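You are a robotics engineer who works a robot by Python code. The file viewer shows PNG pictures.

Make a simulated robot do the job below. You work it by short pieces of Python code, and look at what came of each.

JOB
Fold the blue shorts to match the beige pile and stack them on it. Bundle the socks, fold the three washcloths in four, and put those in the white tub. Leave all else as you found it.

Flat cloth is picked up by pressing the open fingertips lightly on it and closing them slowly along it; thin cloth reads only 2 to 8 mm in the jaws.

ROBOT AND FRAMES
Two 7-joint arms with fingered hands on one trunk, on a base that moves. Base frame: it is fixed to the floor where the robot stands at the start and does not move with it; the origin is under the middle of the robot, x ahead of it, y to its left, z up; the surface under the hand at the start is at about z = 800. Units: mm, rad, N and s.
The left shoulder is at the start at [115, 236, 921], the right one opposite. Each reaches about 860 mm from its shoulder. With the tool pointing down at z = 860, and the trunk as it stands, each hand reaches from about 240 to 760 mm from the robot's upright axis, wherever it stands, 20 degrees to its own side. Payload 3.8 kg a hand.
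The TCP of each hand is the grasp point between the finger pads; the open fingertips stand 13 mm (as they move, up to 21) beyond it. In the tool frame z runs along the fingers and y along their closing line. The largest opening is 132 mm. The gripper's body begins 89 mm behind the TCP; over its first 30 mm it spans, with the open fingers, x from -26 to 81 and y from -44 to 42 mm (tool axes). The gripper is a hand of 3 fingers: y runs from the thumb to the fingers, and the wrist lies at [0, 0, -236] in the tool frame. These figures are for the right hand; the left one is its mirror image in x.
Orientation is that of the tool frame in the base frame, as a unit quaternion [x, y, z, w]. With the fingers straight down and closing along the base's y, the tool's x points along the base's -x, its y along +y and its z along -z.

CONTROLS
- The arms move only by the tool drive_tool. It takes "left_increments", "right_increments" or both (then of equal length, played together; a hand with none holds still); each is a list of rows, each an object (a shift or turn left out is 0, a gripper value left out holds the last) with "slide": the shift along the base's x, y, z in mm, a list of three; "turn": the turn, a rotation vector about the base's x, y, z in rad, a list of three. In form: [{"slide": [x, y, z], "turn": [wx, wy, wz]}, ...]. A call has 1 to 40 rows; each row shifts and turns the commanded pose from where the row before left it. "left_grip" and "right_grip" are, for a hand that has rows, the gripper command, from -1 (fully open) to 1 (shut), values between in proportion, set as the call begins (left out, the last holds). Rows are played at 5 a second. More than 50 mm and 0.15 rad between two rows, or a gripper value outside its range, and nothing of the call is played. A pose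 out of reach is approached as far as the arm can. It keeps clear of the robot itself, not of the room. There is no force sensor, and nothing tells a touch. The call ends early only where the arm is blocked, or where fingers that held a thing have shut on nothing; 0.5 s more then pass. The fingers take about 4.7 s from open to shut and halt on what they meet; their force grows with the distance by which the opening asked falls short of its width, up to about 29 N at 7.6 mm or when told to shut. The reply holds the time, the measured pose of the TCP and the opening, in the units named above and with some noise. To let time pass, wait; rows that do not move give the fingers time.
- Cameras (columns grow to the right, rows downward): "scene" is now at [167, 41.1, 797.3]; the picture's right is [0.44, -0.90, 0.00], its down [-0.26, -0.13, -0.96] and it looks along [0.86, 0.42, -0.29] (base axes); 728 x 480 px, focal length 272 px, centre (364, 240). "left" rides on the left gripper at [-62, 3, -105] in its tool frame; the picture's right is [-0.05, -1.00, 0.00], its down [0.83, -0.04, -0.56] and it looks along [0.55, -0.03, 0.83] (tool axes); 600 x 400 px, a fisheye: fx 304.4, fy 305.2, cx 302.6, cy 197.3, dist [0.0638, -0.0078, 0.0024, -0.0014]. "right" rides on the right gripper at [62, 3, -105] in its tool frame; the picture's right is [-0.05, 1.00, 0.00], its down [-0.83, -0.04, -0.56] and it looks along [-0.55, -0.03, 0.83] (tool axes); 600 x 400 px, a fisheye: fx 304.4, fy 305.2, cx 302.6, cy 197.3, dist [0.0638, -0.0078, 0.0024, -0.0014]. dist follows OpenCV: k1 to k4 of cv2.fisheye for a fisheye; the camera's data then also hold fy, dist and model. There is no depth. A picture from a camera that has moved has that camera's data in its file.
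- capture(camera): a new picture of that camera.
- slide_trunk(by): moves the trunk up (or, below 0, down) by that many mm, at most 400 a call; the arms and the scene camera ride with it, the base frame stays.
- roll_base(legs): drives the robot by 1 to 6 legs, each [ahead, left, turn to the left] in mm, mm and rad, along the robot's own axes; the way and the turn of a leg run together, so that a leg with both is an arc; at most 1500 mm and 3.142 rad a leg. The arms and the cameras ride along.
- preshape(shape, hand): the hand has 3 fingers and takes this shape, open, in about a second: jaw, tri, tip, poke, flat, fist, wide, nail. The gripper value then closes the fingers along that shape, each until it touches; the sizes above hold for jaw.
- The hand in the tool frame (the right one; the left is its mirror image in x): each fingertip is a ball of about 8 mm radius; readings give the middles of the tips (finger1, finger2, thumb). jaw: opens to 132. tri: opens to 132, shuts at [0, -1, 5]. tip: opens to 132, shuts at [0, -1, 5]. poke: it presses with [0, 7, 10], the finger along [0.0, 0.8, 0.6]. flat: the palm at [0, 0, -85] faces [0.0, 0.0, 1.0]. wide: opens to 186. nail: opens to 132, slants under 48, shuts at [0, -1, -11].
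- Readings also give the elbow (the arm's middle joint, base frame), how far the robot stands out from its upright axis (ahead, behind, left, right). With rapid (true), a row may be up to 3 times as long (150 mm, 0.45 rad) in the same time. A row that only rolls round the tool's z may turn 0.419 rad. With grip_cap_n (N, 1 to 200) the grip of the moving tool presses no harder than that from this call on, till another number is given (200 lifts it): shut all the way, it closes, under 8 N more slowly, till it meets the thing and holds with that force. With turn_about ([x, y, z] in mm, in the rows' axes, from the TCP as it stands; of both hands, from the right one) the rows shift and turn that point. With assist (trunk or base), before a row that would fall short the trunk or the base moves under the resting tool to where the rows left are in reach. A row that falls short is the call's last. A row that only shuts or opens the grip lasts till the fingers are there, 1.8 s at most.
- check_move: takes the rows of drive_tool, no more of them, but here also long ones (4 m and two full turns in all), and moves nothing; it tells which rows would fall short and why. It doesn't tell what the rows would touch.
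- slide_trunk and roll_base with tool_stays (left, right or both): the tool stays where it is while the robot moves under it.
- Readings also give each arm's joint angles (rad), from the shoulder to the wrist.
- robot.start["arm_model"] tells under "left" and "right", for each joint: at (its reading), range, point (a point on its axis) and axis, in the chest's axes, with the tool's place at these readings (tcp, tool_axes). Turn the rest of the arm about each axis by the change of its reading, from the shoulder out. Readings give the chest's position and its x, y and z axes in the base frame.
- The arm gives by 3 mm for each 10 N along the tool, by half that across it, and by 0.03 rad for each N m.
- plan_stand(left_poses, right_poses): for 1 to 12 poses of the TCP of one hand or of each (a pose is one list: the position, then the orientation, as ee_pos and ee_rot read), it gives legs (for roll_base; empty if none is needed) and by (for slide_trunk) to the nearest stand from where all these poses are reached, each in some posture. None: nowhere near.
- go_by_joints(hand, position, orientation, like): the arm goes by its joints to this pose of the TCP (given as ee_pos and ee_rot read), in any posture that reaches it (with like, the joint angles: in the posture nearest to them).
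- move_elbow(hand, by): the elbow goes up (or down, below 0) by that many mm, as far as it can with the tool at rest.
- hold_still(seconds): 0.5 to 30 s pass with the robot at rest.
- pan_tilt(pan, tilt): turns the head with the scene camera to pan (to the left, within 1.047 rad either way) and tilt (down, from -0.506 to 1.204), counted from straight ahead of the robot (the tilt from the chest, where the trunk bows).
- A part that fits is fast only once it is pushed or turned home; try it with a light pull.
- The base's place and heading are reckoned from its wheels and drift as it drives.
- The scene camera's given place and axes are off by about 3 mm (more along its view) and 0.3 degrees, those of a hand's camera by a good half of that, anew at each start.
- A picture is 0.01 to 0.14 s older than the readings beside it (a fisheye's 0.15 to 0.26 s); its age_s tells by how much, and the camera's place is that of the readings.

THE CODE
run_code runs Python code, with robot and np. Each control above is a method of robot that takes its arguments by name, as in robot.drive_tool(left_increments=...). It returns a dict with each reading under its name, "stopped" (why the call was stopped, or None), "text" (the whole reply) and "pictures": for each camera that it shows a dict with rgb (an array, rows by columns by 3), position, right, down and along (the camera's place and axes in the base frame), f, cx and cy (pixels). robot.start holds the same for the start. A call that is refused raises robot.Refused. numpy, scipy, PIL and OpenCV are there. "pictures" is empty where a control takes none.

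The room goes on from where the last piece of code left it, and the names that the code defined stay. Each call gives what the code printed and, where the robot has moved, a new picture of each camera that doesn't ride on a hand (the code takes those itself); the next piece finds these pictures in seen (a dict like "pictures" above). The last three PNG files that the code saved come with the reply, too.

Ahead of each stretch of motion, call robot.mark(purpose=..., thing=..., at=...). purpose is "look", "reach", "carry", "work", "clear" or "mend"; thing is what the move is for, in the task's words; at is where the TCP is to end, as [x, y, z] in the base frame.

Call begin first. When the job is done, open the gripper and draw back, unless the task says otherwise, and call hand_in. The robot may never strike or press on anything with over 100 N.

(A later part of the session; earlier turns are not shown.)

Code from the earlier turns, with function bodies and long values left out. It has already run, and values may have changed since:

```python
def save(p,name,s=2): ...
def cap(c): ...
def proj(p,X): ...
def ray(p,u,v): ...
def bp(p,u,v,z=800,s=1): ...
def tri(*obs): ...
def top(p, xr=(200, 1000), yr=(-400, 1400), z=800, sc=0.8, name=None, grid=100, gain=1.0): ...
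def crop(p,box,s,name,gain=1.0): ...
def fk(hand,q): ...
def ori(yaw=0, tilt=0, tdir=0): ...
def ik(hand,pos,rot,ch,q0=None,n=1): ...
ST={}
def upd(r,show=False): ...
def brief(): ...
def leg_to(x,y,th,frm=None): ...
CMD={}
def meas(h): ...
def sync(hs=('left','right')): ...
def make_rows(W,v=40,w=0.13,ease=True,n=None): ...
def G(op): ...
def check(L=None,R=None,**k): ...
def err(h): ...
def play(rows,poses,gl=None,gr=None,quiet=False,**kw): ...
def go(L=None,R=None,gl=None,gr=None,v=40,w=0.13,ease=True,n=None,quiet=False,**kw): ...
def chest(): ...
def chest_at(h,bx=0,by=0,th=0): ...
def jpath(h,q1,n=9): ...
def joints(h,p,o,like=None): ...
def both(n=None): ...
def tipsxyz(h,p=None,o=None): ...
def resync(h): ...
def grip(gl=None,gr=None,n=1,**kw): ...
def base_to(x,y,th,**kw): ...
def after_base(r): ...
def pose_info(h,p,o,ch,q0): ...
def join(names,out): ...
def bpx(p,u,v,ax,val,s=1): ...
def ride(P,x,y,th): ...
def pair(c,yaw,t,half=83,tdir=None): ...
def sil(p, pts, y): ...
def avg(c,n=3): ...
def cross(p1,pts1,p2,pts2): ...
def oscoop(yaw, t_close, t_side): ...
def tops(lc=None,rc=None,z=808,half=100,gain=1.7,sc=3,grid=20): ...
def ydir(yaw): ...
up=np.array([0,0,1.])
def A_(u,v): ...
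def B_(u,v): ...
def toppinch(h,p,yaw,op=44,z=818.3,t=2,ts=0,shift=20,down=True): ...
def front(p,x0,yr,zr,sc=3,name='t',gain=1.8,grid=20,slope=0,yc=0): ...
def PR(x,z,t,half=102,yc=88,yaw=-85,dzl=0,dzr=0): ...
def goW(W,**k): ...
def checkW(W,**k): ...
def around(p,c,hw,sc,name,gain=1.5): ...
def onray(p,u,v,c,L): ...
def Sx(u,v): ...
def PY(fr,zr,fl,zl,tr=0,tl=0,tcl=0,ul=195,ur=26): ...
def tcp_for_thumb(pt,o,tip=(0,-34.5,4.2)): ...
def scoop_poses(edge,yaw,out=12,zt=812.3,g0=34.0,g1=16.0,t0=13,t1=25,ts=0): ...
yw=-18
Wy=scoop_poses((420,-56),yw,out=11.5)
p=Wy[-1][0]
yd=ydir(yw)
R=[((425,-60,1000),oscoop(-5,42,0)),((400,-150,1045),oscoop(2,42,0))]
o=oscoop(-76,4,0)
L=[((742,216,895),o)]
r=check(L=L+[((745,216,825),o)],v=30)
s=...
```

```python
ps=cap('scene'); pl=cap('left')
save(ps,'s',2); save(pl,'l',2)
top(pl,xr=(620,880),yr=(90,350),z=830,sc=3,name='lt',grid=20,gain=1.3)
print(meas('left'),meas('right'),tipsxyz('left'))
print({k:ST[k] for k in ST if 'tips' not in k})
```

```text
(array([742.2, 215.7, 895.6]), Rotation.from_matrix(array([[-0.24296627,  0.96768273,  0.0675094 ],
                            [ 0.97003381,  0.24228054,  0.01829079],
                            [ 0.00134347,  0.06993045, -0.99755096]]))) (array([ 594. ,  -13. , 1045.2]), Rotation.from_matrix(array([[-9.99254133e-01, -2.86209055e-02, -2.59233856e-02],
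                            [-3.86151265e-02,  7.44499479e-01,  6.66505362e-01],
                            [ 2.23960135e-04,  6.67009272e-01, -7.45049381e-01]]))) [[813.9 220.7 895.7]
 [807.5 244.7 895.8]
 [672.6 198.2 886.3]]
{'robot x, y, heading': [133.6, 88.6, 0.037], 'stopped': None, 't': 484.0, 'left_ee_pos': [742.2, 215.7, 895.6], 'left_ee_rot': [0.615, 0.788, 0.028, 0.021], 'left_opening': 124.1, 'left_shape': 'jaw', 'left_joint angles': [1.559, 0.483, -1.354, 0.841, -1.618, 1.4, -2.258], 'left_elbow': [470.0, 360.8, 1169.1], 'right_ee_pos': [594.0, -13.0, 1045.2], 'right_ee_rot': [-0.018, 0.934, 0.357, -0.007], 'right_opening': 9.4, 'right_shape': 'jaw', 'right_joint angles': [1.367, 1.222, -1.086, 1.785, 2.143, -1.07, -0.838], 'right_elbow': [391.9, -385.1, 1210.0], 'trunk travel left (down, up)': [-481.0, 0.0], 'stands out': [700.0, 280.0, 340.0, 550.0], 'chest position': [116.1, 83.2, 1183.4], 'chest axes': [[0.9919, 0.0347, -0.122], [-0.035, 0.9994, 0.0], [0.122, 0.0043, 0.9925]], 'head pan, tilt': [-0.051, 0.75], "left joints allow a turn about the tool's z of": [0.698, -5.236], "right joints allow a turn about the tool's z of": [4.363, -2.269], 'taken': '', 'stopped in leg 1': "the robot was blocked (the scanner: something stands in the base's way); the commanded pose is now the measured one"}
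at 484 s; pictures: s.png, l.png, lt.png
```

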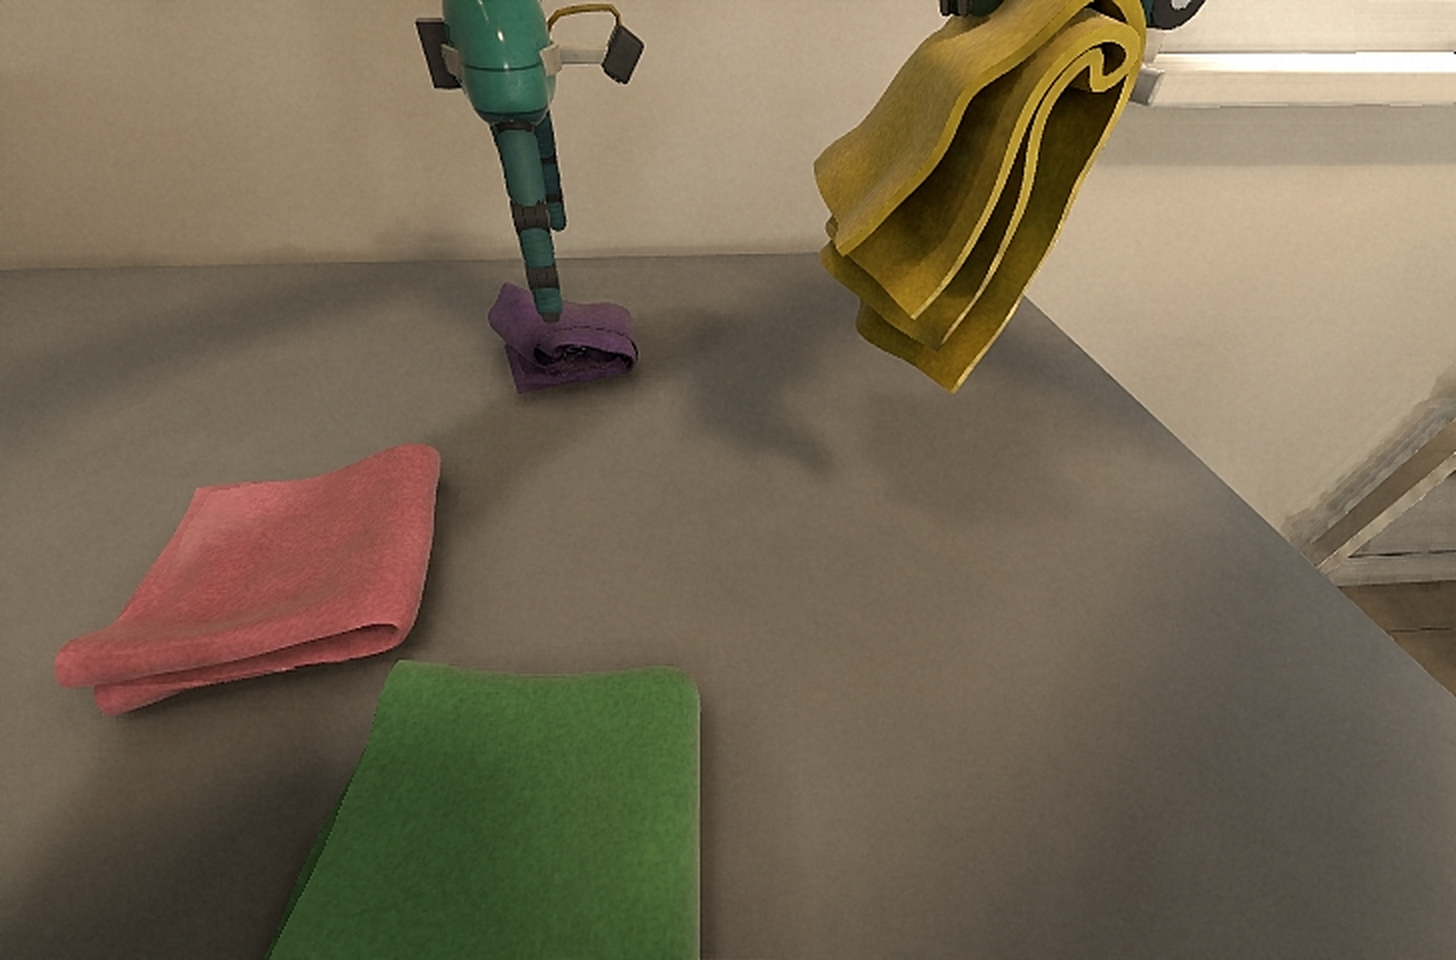

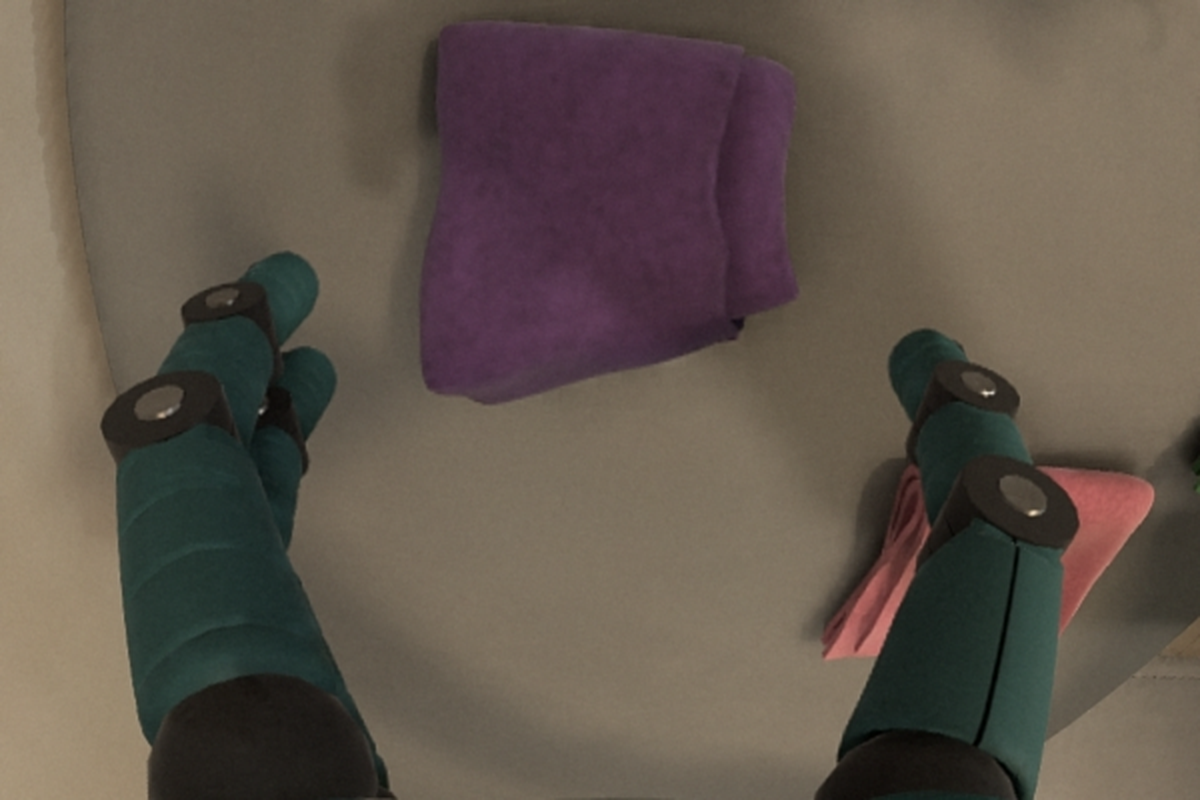

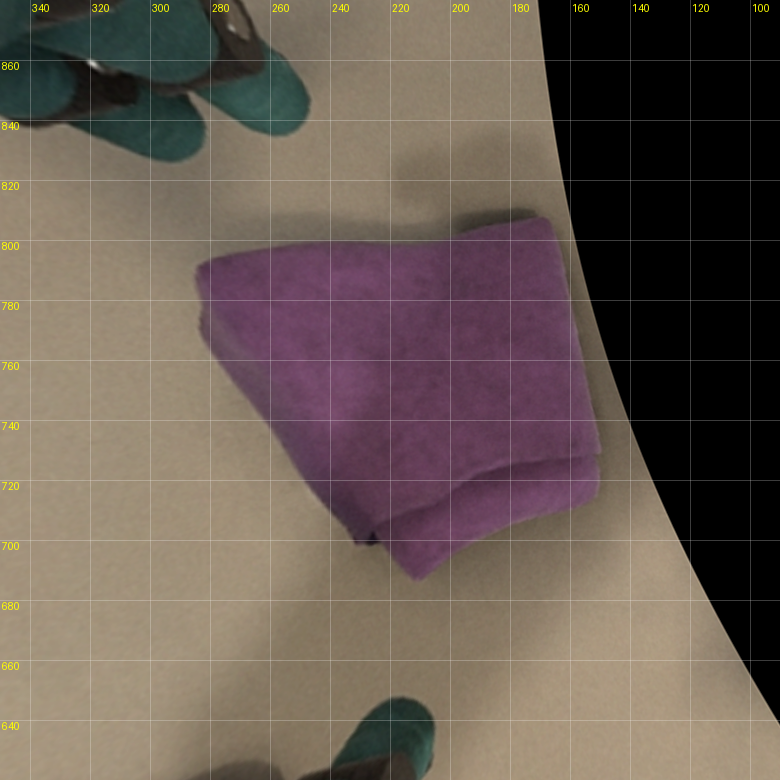

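```python
ps=avg('scene')
around(ps,(740,210,830),55,8,'z',1.8)
```

```text
at 484 s; pictures: z.png
```

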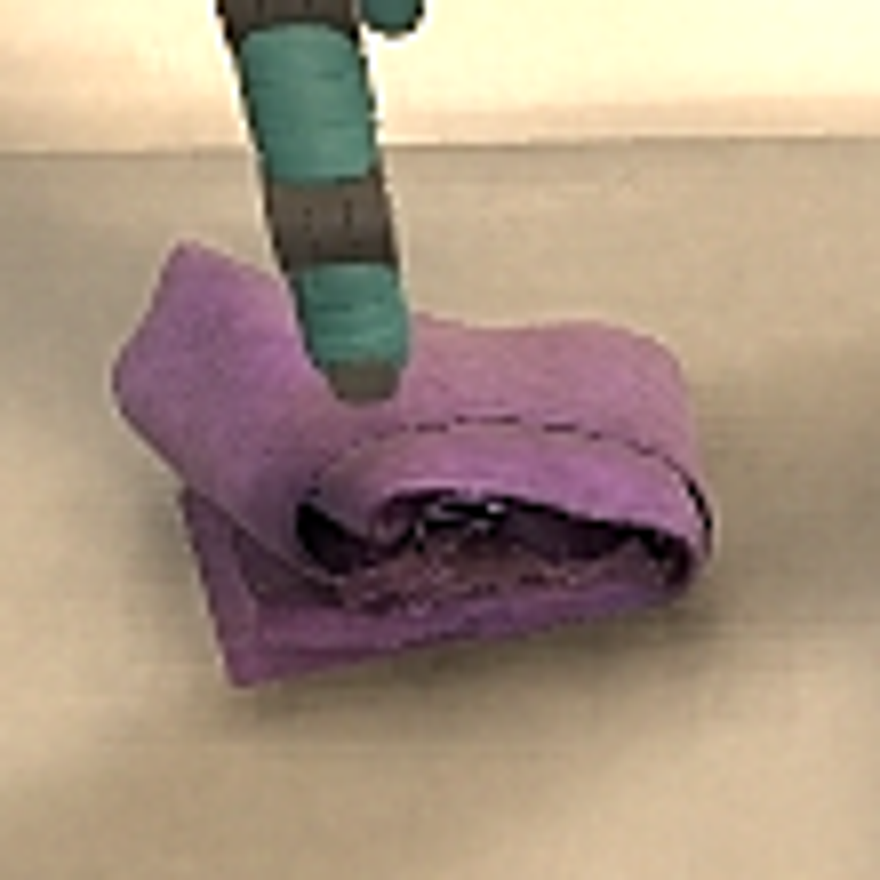

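```python
for t in (0,1.5,3):
    o=oscoop(-76,t,0); p=np.array([747,213,820.5])
    print(t,tipsxyz('left',p,o))
    check(L=[(p,o)],v=25)
```

```text
0 [[818.6 217.9 815.7]
 [812.1 241.9 815.8]
 [677.  195.4 816.2]]
5 rows: every row is in reach
left fingertips at the last pose, as now bent (base frame): [[817.0, 218.0, 816.0], [812.0, 241.0, 816.0], [677.0, 195.0, 817.0]]
1.5 [[818.6 217.9 817.5]
 [812.2 241.9 817.6]
 [677.1 195.5 814.3]]
5 rows: every row is in reach
left fingertips at the last pose, as now bent (base frame): [[818.0, 218.0, 818.0], [812.0, 241.0, 818.0], [677.0, 195.0, 815.0]]
3 [[818.7 217.9 819.4]
 [812.3 242.  819.5]
 [677.3 195.5 812.4]]
5 rows: every row is in reach
left fingertips at the last pose, as now bent (base frame): [[818.0, 218.0, 820.0], [812.0, 241.0, 820.0], [677.0, 195.0, 813.0]]
at 484 s; pictures: scene
```

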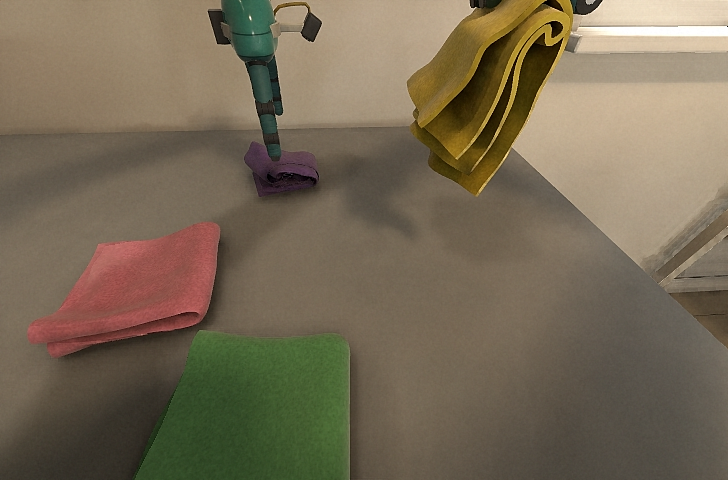

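```python
o=oscoop(-76,0,0); p=np.array([751,213,820.0])
check(L=[([751,213,865],o),(p,o)],v=25)
robot.mark(purpose='reach',thing='bundled socks',at=p.tolist())
go(L=[([751,213,865],o),(p,o)],v=25)
pl=cap('left'); save(pl,'l',2)
ps=avg('scene'); around(ps,(740,210,830),55,8,'z',1.8)
```

```text
5 rows: left hand would fall short: row 5 (row 5: the arm is stretched; short by 10.0 mm and 0.0 rad; the last pose is in reach with the trunk moved by -50.0 mm; with assist the robot looks for a place from which the rows are in reach)
left fingertips at the last pose, as now bent (base frame): [[822.0, 218.0, 815.0], [816.0, 241.0, 815.0], [681.0, 195.0, 816.0]]
left [750.2, 212.9, 830.7] err [-0.8 -0.1 10.7] [-0.002 -0.003 -0.001] open 124.1 tips [[-12.6, 70.6, 4.8], [12.3, 70.2, 4.7], [-0.1, -72.2, 4.3]] q [1.517, 0.188, -1.34, 0.248, -1.571, 1.354, -2.587]
t 485.3 trunk [-481.0, 0.0]
at 486 s; pictures: scene, l.png, z.png
```

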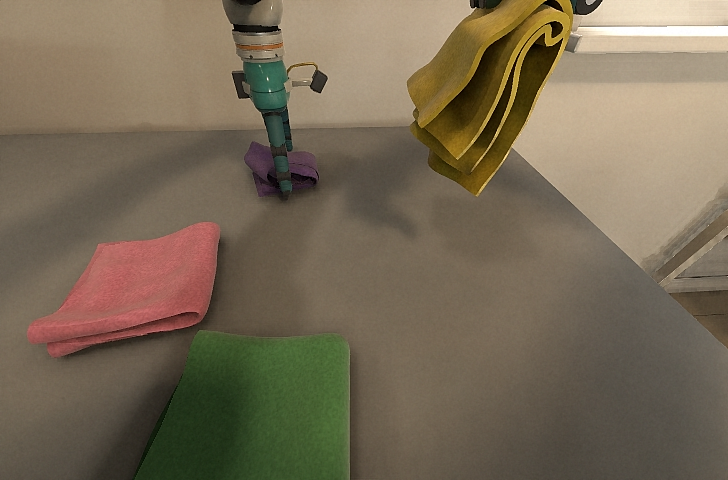

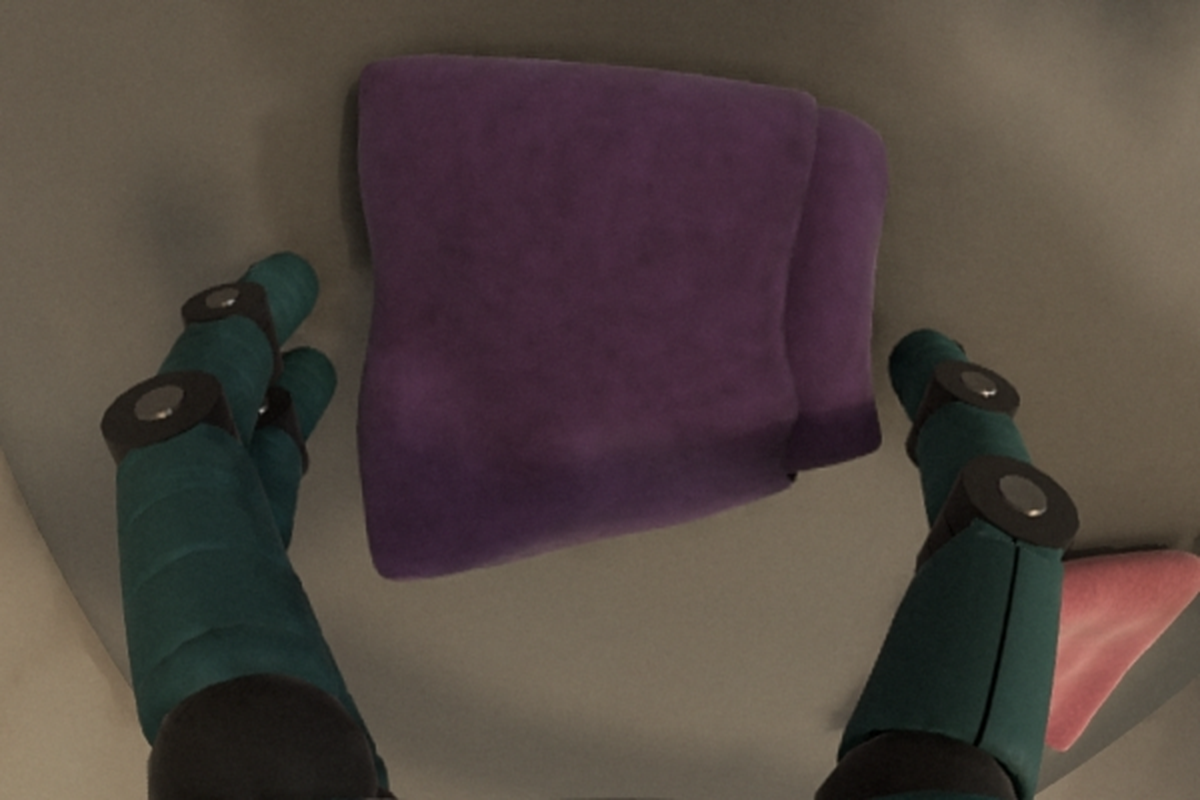

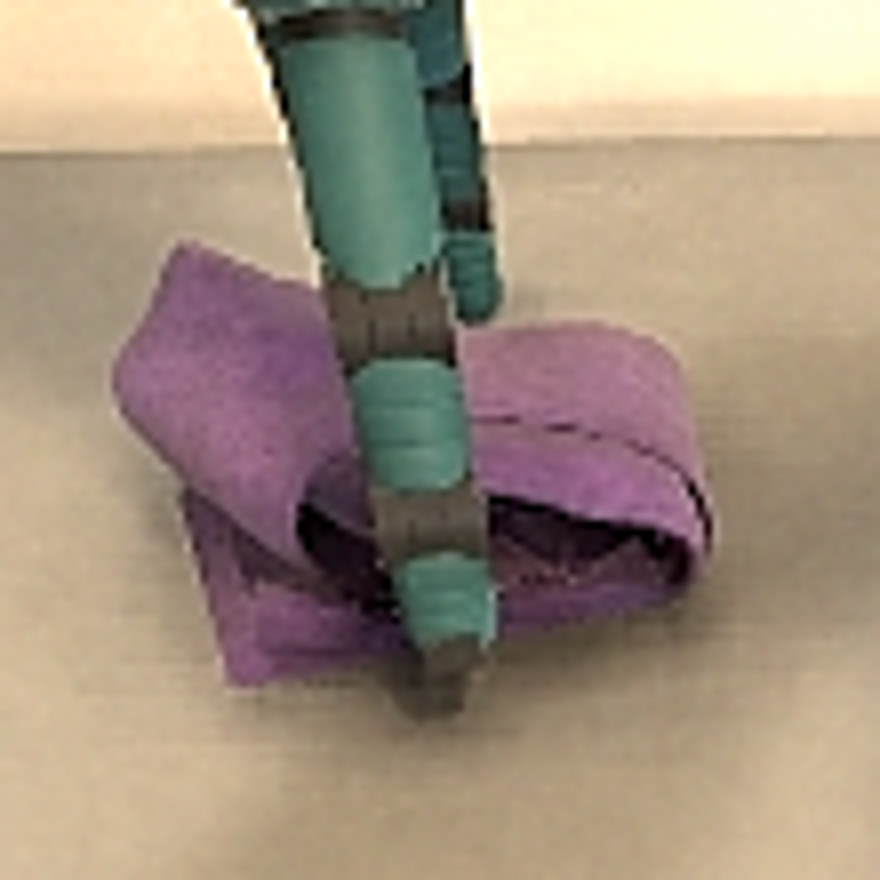

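```python
robot.mark(purpose='reach',thing='bundled socks',at=[750,213,820])
r=upd(robot.slide_trunk(by=-11))
print(r['text'])
```

```text
t: 486.6
left_ee_pos: [750.0, 213.0, 820.3]
left_ee_rot: [0.616, 0.788, 0.001, 0.0]
left_opening: 124.1
left_shape: jaw
left_fingertips: [[-12.0, 71.3, 5.6], [12.3, 70.2, 4.7], [-0.1, -72.2, 4.3]]
left_joint angles: [1.559, 0.354, -1.419, 0.569, -1.536, 1.337, -2.409]
left_elbow: [480.0, 321.9, 1123.9]
right_ee_pos: [594.1, -13.3, 1035.1]
right_ee_rot: [-0.018, 0.934, 0.357, -0.005]
right_opening: 9.4
right_shape: jaw
right_fingertips: [[12.1, 11.2, 6.0], [-11.1, 8.4, 4.6], [-0.2, -15.2, 3.4]]
right_joint angles: [1.073, 1.03, -0.529, 1.824, 1.843, -1.384, -0.661]
right_elbow: [405.0, -370.1, 1102.9]
trunk travel left (down, up): [-470.0, 11.0]
robot x, y, heading: [133.6, 88.6, 0.037]
stands out: [700.0, 280.0, 310.0, 540.0]
chest position: [126.8, 83.7, 1173.9]
chest axes: [[0.9832, 0.0343, -0.1796], [-0.0349, 0.9994, 0.0], [0.1794, 0.0062, 0.9837]]
head pan, tilt: [-0.051, 0.75]
at 487 s; pictures: scene
```

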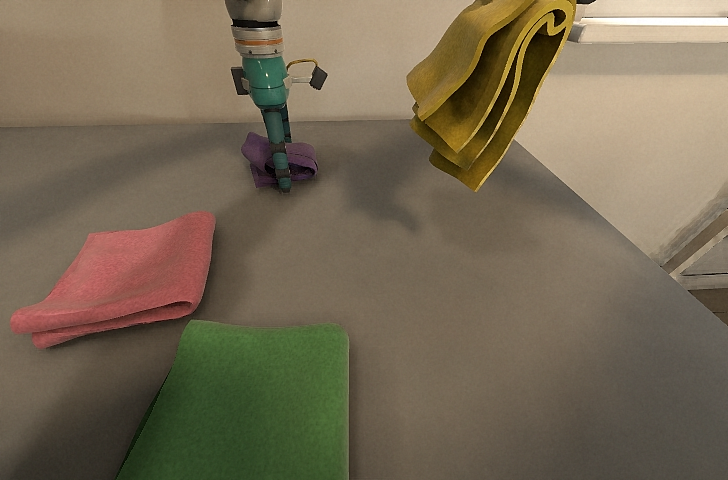

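```python
sync()
CMD['left']=(np.array([750,213,820.0]),oscoop(-76,0,0))
robot.mark(purpose='reach',thing='bundled socks',at=[750,213,820])
grip(gl=45,n=14,grip_cap_n=12)
pl=cap('left'); save(pl,'l',2)
ps=avg('scene'); around(ps,(740,210,830),55,8,'z',1.8)
```

```text
left [749.8, 212.8, 819.8] err [-0.2 -0.2 -0.2] [ 0.001  0.002 -0.001] open 31.4 [[-11.8, 19.2, 5.2], [12.2, 18.8, 5.0], [-0.1, -28.4, 4.1]]
t 491.1
at 491 s; pictures: scene, l.png, z.png
```

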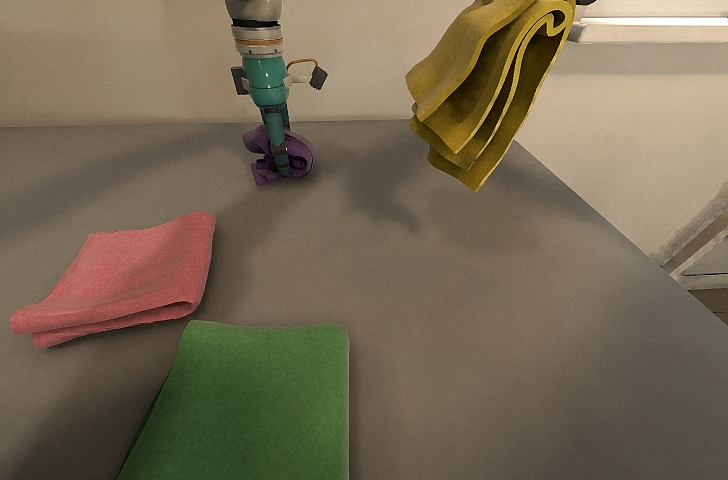

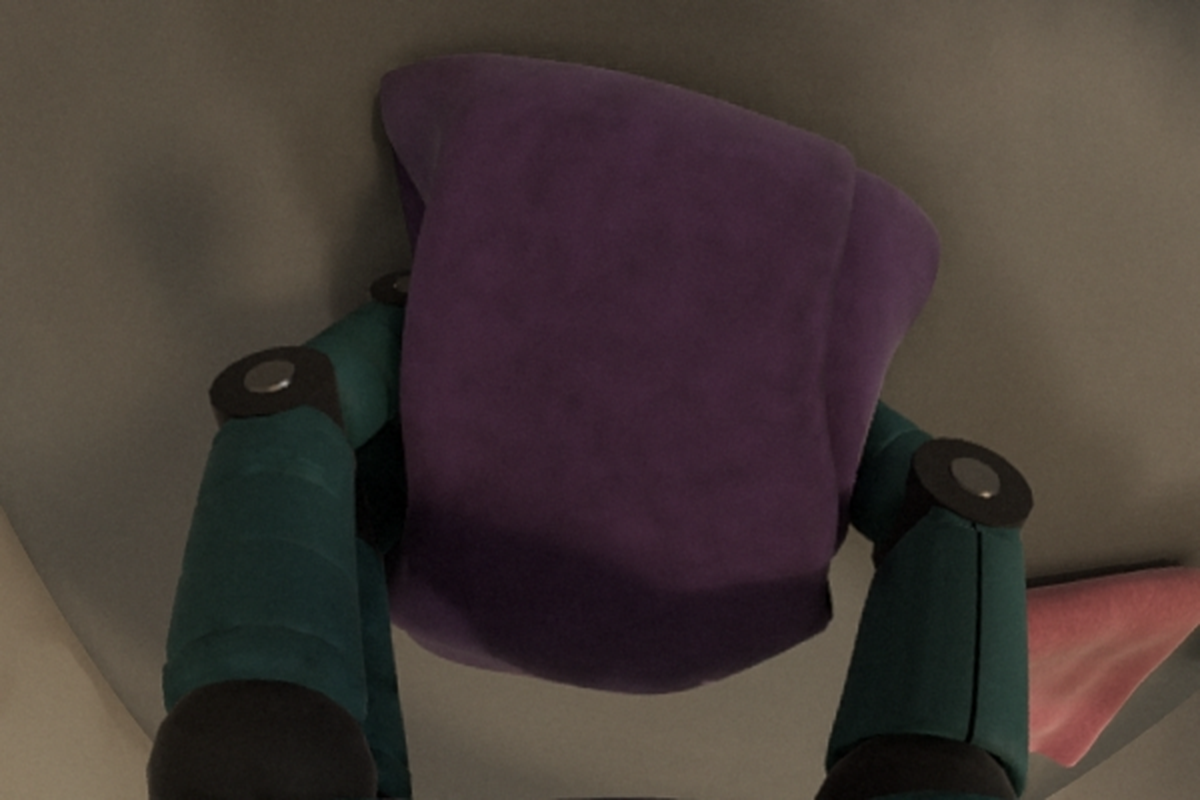

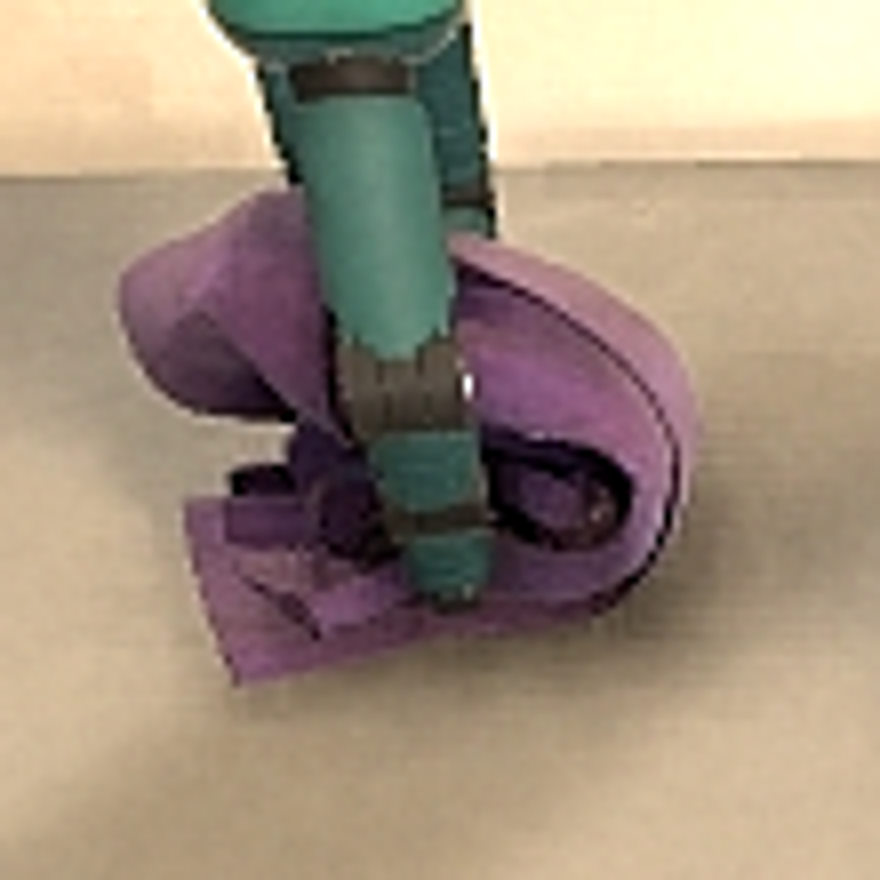

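```python
o=oscoop(-76,0,0)
r=check(L=[([750,213,817.5],o)],n=1,ease=False)
if 'every row' in r['text']:
    go(L=[([750,213,817.5],o)],n=1,ease=False)
    grip(gl=0,n=6,grip_cap_n=12)
pl=cap('left'); save(pl,'l',2)
ps=avg('scene'); around(ps,(740,210,830),55,8,'z',1.8)
```

```text
1 rows: every row is in reach
left fingertips at the last pose, as now bent (base frame): [[771.0, 206.0, 812.0], [765.0, 229.0, 812.0], [723.0, 206.0, 813.0]]
left [750.1, 213.0, 817.6] err [0.1 0.  0.1] [ 0.001  0.002 -0.001] open 31.2 tips [[-11.8, 19.2, 5.2], [12.2, 18.8, 5.0], [-0.1, -28.4, 4.1]] q [1.555, 0.346, -1.419, 0.553, -1.534, 1.335, -2.419]
t 491.6 trunk [-470.0, 11.0]
left [750.2, 213.0, 817.6] err [0.2 0.  0.1] [ 0.001  0.002 -0.001] open 13.4 [[-12.2, 10.1, 4.1], [11.4, 8.8, 4.1], [0.0, -16.1, 3.4]]
t 493.6
at 494 s; pictures: scene, l.png, z.png
```

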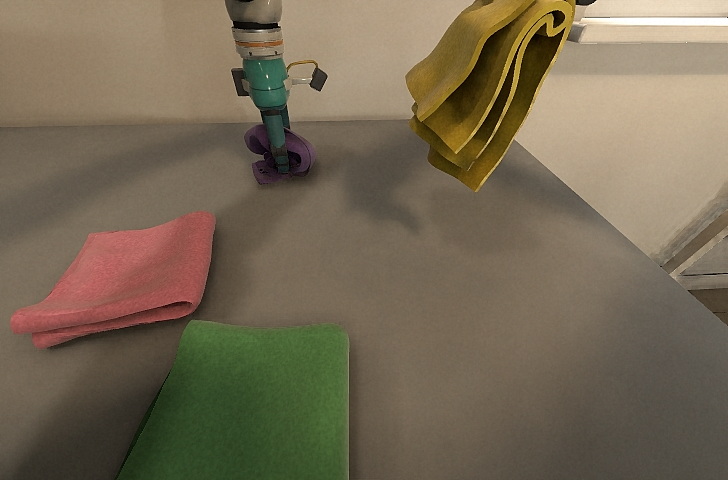

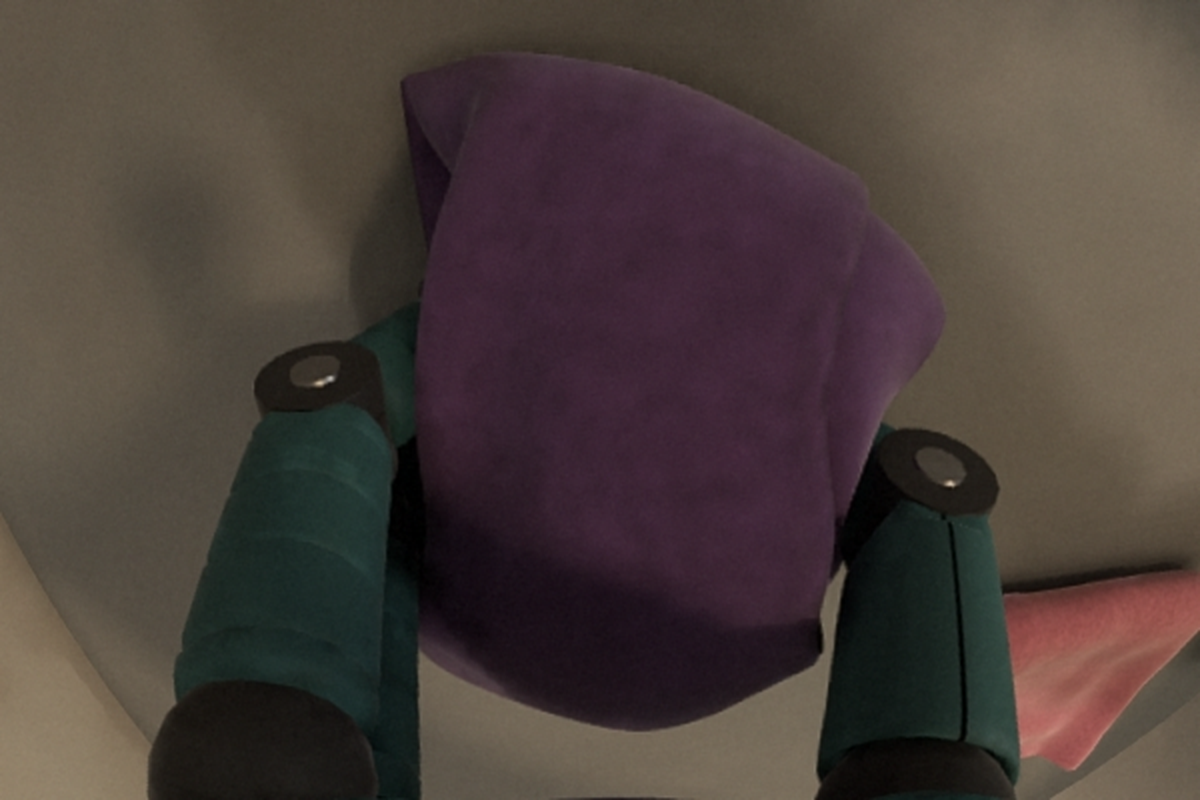

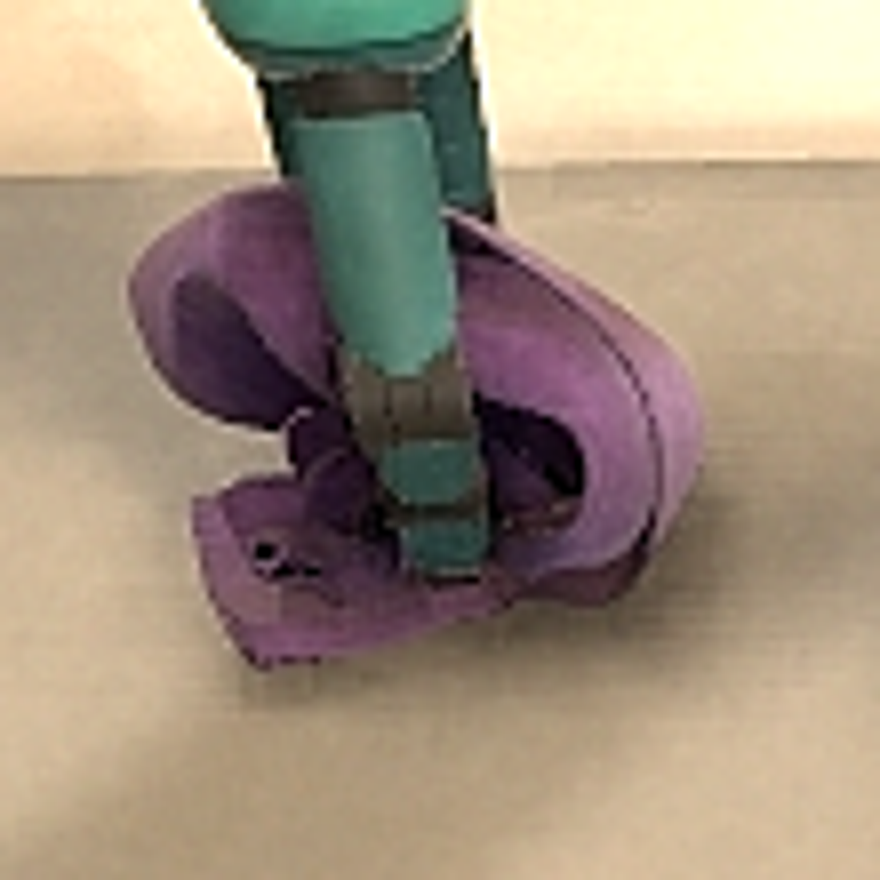

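```python
o=oscoop(-76,0,0)
robot.mark(purpose='carry',thing='bundled socks',at=[735,213,900])
W=[([749,213,845],o),([735,213,900],o)]
r=check(L=W,v=18)
if 'every row' in r['text']: go(L=W,v=18)
pl=cap('left'); save(pl,'l',2)
ps=avg('scene'); around(ps,(735,213,890),70,6,'z',1.8)
```

```text
7 rows: every row is in reach
left fingertips at the last pose, as now bent (base frame): [[747.0, 203.0, 894.0], [741.0, 226.0, 895.0], [718.0, 209.0, 896.0]]
left [734.8, 212.7, 899.7] err [-0.2 -0.3 -0.3] [ 0.002 -0.001 -0.002] open 12.0 tips [[-12.2, 10.1, 4.1], [12.0, 7.2, 4.3], [-0.1, -16.2, 3.0]] q [1.649, 0.536, -1.398, 0.894, -1.511, 1.442, -2.244]
t 495.4 trunk [-470.0, 11.0]
at 496 s; pictures: scene, l.png, z.png
```

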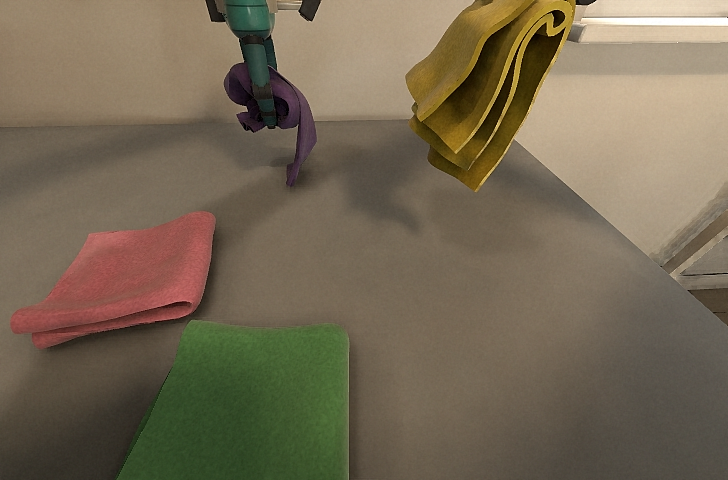

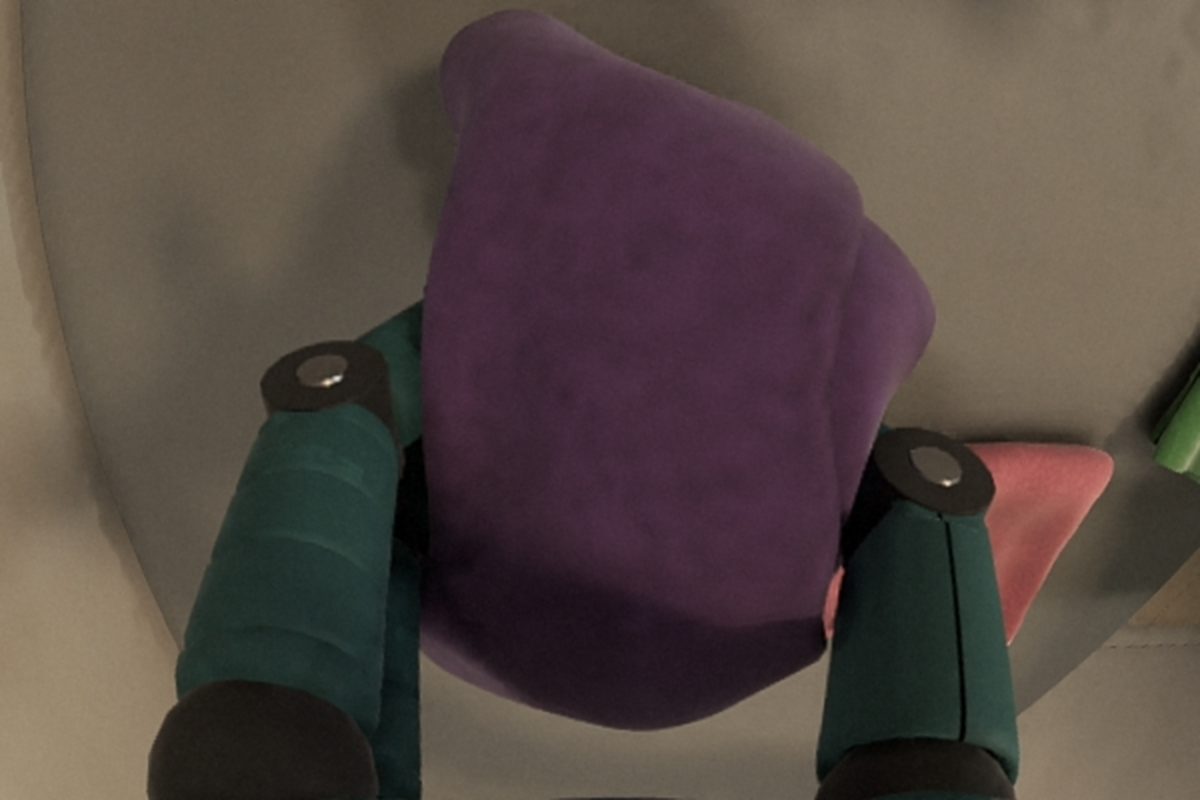

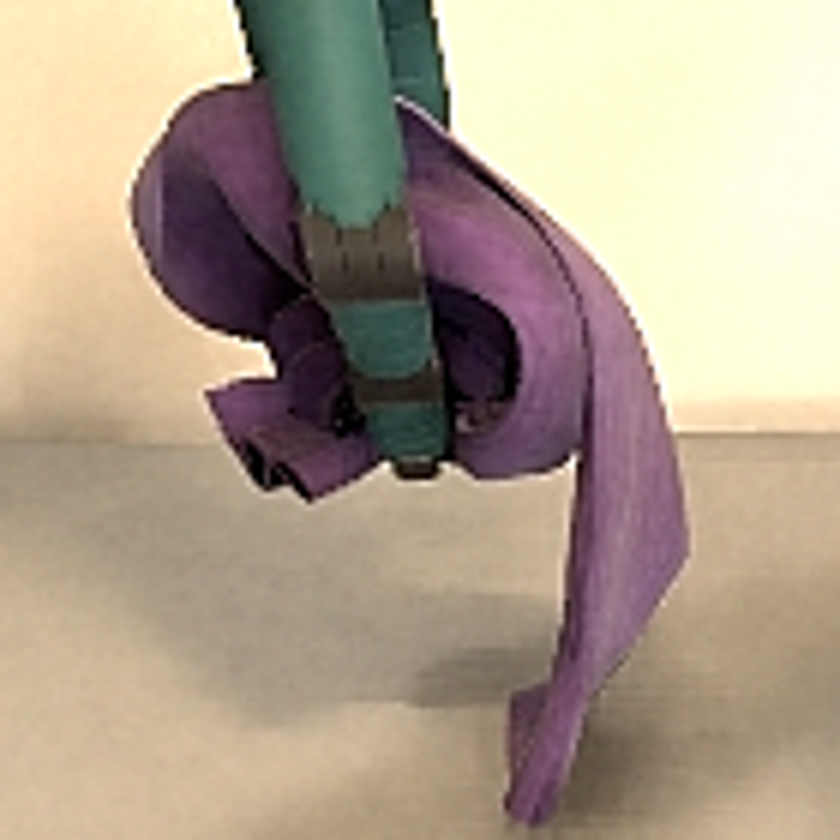

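```python
ql=np.array(ST['left_joint angles']); qr=np.array(ST['right_joint angles'])
for b in [(110,880,0.3),(110,880,0.15),(110,920,0.15),(110,950,0.05),(135,890,0.3)]:
  for h in (249,220):
    ch=chest_at(h,*b); print('base',b,h)
    pose_info('left',np.array([725,1190,825.]),oscoop(-88,3,0),ch,ql)
    pose_info('left',np.array([725,1250,905.]),oscoop(-88,3,0),ch,ql)
    pose_info('right',np.array([715,1012,830.]),oscoop(0,24,0),ch,qr)
    pose_info('right',np.array([700,1130,940.]),oscoop(0,42,0),ch,qr)
```

```text
base (110, 880, 0.3) 249
left [ 725. 1190.  825.] e 26 q [ 1.55  0.28 -1.4   0.37 -1.57  1.22 -2.98] elbow [ 382. 1177. 1123.] wrist [ 675. 1180. 1062.] d 620
left [ 725. 1250.  905.] e 30 q [ 1.63  0.46 -1.36  0.51 -1.57  1.33 -2.98] elbow [ 374. 1225. 1166.] wrist [ 672. 1233. 1139.] d 615
right [ 715. 1012.  830.] e 0 q [ 1.28  0.48 -0.93  0.92  1.41 -1.2  -0.72] elbow [ 511.  698. 1071.] wrist [ 715.  916. 1046.] d 582
right [ 700. 1130.  940.] e 0 q [ 1.39  0.38 -0.83  0.9   1.52 -1.08 -0.68] elbow [ 512.  740. 1097.] wrist [ 700.  972. 1116.] d 584
base (110, 880, 0.3) 220
left [ 725. 1190.  825.] e 12 q [ 1.68  0.34 -1.36  0.41 -1.57  1.32 -2.98] elbow [ 400. 1188. 1108.] wrist [ 696. 1185. 1061.] d 619
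left [ 725. 1250.  905.] e 18 q [ 1.76  0.53 -1.33  0.55 -1.57  1.42 -2.98] elbow [ 389. 1237. 1150.] wrist [ 688. 1239. 1140.] d 613
right [ 715. 1012.  830.] e 0 q [ 1.36  0.58 -0.89  1.11  1.38 -1.27 -0.6 ] elbow [ 532.  680. 1044.] wrist [ 715.  916. 1046.] d 559
right [ 700. 1130.  940.] e 0 q [ 1.48  0.46 -0.79  1.06  1.47 -1.13 -0.55] elbow [ 534.  728. 1069.] wrist [ 700.  972. 1116.] d 564
base (110, 880, 0.15) 249
left [ 725. 1190.  825.] e 4 q [ 1.49  0.46 -1.34  0.44 -1.57  1.3  -2.98] elbow [ 415. 1193. 1122.] wrist [ 707. 1188. 1061.] d 618
left [ 725. 1250.  905.] e 9 q [ 1.56  0.66 -1.3   0.6  -1.57  1.41 -2.98] elbow [ 403. 1246. 1165.] wrist [ 701. 1244. 1141.] d 610
right [ 715. 1012.  830.] e 0 q [ 1.45  0.17 -0.95  0.48  1.47 -1.2  -0.97] elbow [ 471.  750. 1094.] wrist [ 715.  916. 1046.] d 616
right [ 700. 1130.  940.] e 0 q [ 1.57  0.08 -0.81  0.43  1.62 -1.1  -0.97] elbow [ 464.  789. 1130.] wrist [ 700.  972. 1116.] d 618
base (110, 880, 0.15) 220
left [ 725. 1190.  825.] e 0 q [ 1.61  0.64 -1.38  0.72 -1.54  1.34 -2.84] elbow [ 422. 1238. 1114.] wrist [ 713. 1190. 1061.] d 601
left [ 725. 1250.  905.] e 0 q [ 1.7   0.75 -1.35  0.69 -1.5   1.47 -2.96] elbow [ 414. 1263. 1154.] wrist [ 713. 1250. 1141.] d 604
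right [ 715. 1012.  830.] e 0 q [ 1.5   0.33 -0.94  0.8   1.42 -1.26 -0.77] elbow [ 499.  710. 1060.] wrist [ 715.  916. 1046.] d 594
right [ 700. 1130.  940.] e 0 q [ 1.62  0.22 -0.83  0.74  1.56 -1.13 -0.75] elbow [ 495.  755. 1093.] wrist [ 700.  972. 1116.] d 599
base (110, 920, 0.15) 249
left [ 725. 1190.  825.] e 0 q [ 1.53  0.37 -1.4   0.37 -1.52  1.3  -2.96] elbow [ 420. 1203. 1123.] wrist [ 713. 1190. 1061.] d 620
left [ 725. 1250.  905.] e 1 q [ 1.59  0.56 -1.3   0.52 -1.56  1.44 -2.98] elbow [ 414. 1256. 1164.] wrist [ 712. 1249. 1141.] d 614
right [ 715. 1012.  830.] e 0 q [ 1.36  0.33 -0.95  0.73  1.45 -1.22 -0.89] elbow [ 480.  734. 1080.] wrist [ 715.  916. 1046.] d 600
right [ 700. 1130.  940.] e 0 q [ 1.46  0.24 -0.82  0.75  1.57 -1.13 -0.84] elbow [ 480.  769. 1106.] wrist [ 700.  972. 1116.] d 599
base (110, 920, 0.15) 220
left [ 725. 1190.  825.] e 0 q [ 1.63  0.59 -1.39  0.76 -1.55  1.34 -2.75] elbow [ 428. 1263. 1114.] wrist [ 713. 1190. 1061.] d 598
left [ 725. 1250.  905.] e 0 q [ 1.71  0.73 -1.35  0.78 -1.51  1.46 -2.85] elbow [ 418. 1296. 1156.] wrist [ 713. 1250. 1141.] d 596
right [ 715. 1012.  830.] e 0 q [ 1.43  0.45 -0.92  0.96  1.42 -1.28 -0.75] elbow [ 501.  707. 1051.] wrist [ 715.  916. 1046.] d 577
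right [ 700. 1130.  940.] e 0 q [ 1.56  0.36 -0.87  0.94  1.58 -1.13 -0.69] elbow [ 505.  748. 1083.] wrist [ 700.  972. 1116.] d 579
base (110, 950, 0.05) 249
left [ 725. 1190.  825.] e 0 q [ 1.48  0.61 -1.42  0.78 -1.55  1.28 -2.69] elbow [ 436. 1278. 1132.] wrist [ 713. 1190. 1061.] d 596
left [ 725. 1250.  905.] e 0 q [ 1.56  0.78 -1.38  0.86 -1.5   1.4  -2.76] elbow [ 424. 1322. 1176.] wrist [ 713. 1250. 1141.] d 588
right [ 715. 1012.  830.] e 0 q [ 1.42  0.22 -0.95  0.55  1.48 -1.24 -1.04] elbow [ 458.  770. 1090.] wrist [ 715.  916. 1046.] d 613
right [ 700. 1130.  940.] e 0 q [ 1.51  0.16 -0.84  0.62  1.63 -1.15 -0.96] elbow [ 459.  794. 1116.] wrist [ 700.  972. 1116.] d 608
base (110, 950, 0.05) 220
left [ 725. 1190.  825.] e 0 q [ 1.59  0.75 -1.39  1.   -1.57  1.32 -2.58] elbow [ 445. 1310. 1120.] wrist [ 713. 1190. 1061.] d 573
left [ 725. 1250.  905.] e 0 q [ 1.67  0.91 -1.35  1.03 -1.51  1.45 -2.68] elbow [ 430. 1345. 1161.] wrist [ 713. 1250. 1141.] d 569
right [ 715. 1012.  830.] e 0 q [ 1.48  0.36 -0.94  0.84  1.44 -1.29 -0.86] elbow [ 480.  732. 1057.] wrist [ 715.  916. 1046.] d 590
right [ 700. 1130.  940.] e 0 q [ 1.58  0.27 -0.82  0.85  1.58 -1.19 -0.8 ] elbow [ 482.  770. 1083.] wrist [ 700.  972. 1116.] d 589
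base (135, 890, 0.3) 249
left [ 725. 1190.  825.] e 9 q [ 1.55  0.29 -1.38  0.4  -1.57  1.28 -2.98] elbow [ 406. 1189. 1123.] wrist [ 699. 1186. 1062.] d 620
left [ 725. 1250.  905.] e 13 q [ 1.62  0.48 -1.33  0.56 -1.57  1.39 -2.98] elbow [ 397. 1242. 1166.] wrist [ 695. 1242. 1141.] d 612
right [ 715. 1012.  830.] e 0 q [ 1.22  0.55 -0.93  1.12  1.36 -1.21 -0.6 ] elbow [ 535.  678. 1060.] wrist [ 715.  916. 1046.] d 556
right [ 700. 1130.  940.] e 0 q [ 1.33  0.45 -0.84  1.11  1.47 -1.07 -0.55] elbow [ 539.  722. 1085.] wrist [ 700.  972. 1116.] d 558
base (135, 890, 0.3) 220
left [ 725. 1190.  825.] e 0 q [ 1.67  0.42 -1.39  0.59 -1.54  1.35 -2.89] elbow [ 420. 1222. 1111.] wrist [ 713. 1190. 1061.] d 611
left [ 725. 1250.  905.] e 2 q [ 1.74  0.55 -1.3   0.61 -1.57  1.48 -2.98] elbow [ 411. 1255. 1149.] wrist [ 710. 1248. 1141.] d 609
right [ 715. 1012.  830.] e 0 q [ 1.3   0.64 -0.88  1.28  1.35 -1.28 -0.5 ] elbow [ 553.  665. 1034.] wrist [ 715.  916. 1046.] d 533
right [ 700. 1130.  940.] e 0 q [ 1.42  0.52 -0.79  1.24  1.42 -1.14 -0.44] elbow [ 559.  715. 1056.] wrist [ 700.  972. 1116.] d 538
at 496 s; pictures: none, as the robot has not moved
```

```python
o=oscoop(-78,3,0)
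W=[([728,235,975],oscoop(-77,1.5,0)),([720,300,1035],o)]
r=check(L=W,v=35)
if 'every row' in r['text']:
    robot.mark(purpose='carry',thing='bundled socks',at=[690,1178,1035])
    go(L=W,v=35)
    print(ST['left_elbow'],ST['right_elbow'],ST['stands out'])
ps=cap('scene'); save(ps,'s',2)
```

```text
7 rows: every row is in reach
left fingertips at the last pose, as now bent (base frame): [[731.0, 290.0, 1030.0], [725.0, 313.0, 1031.0], [704.0, 296.0, 1030.0]]
left [719.9, 299.8, 1034.5] err [-0.1 -0.2 -0.5] [ 0.001 -0.004  0.   ] open 12.0 tips [[-12.2, 10.1, 4.1], [12.5, 8.9, 4.0], [-0.1, -16.2, 3.0]] q [1.778, 0.866, -1.326, 1.164, -1.457, 1.602, -2.285]
t 501.2 trunk [-470.0, 11.0]
[453.0, 453.0, 1245.0] [405.0, -370.1, 1102.9] [650.0, 280.0, 430.0, 540.0]
at 501 s; pictures: scene, s.png
```

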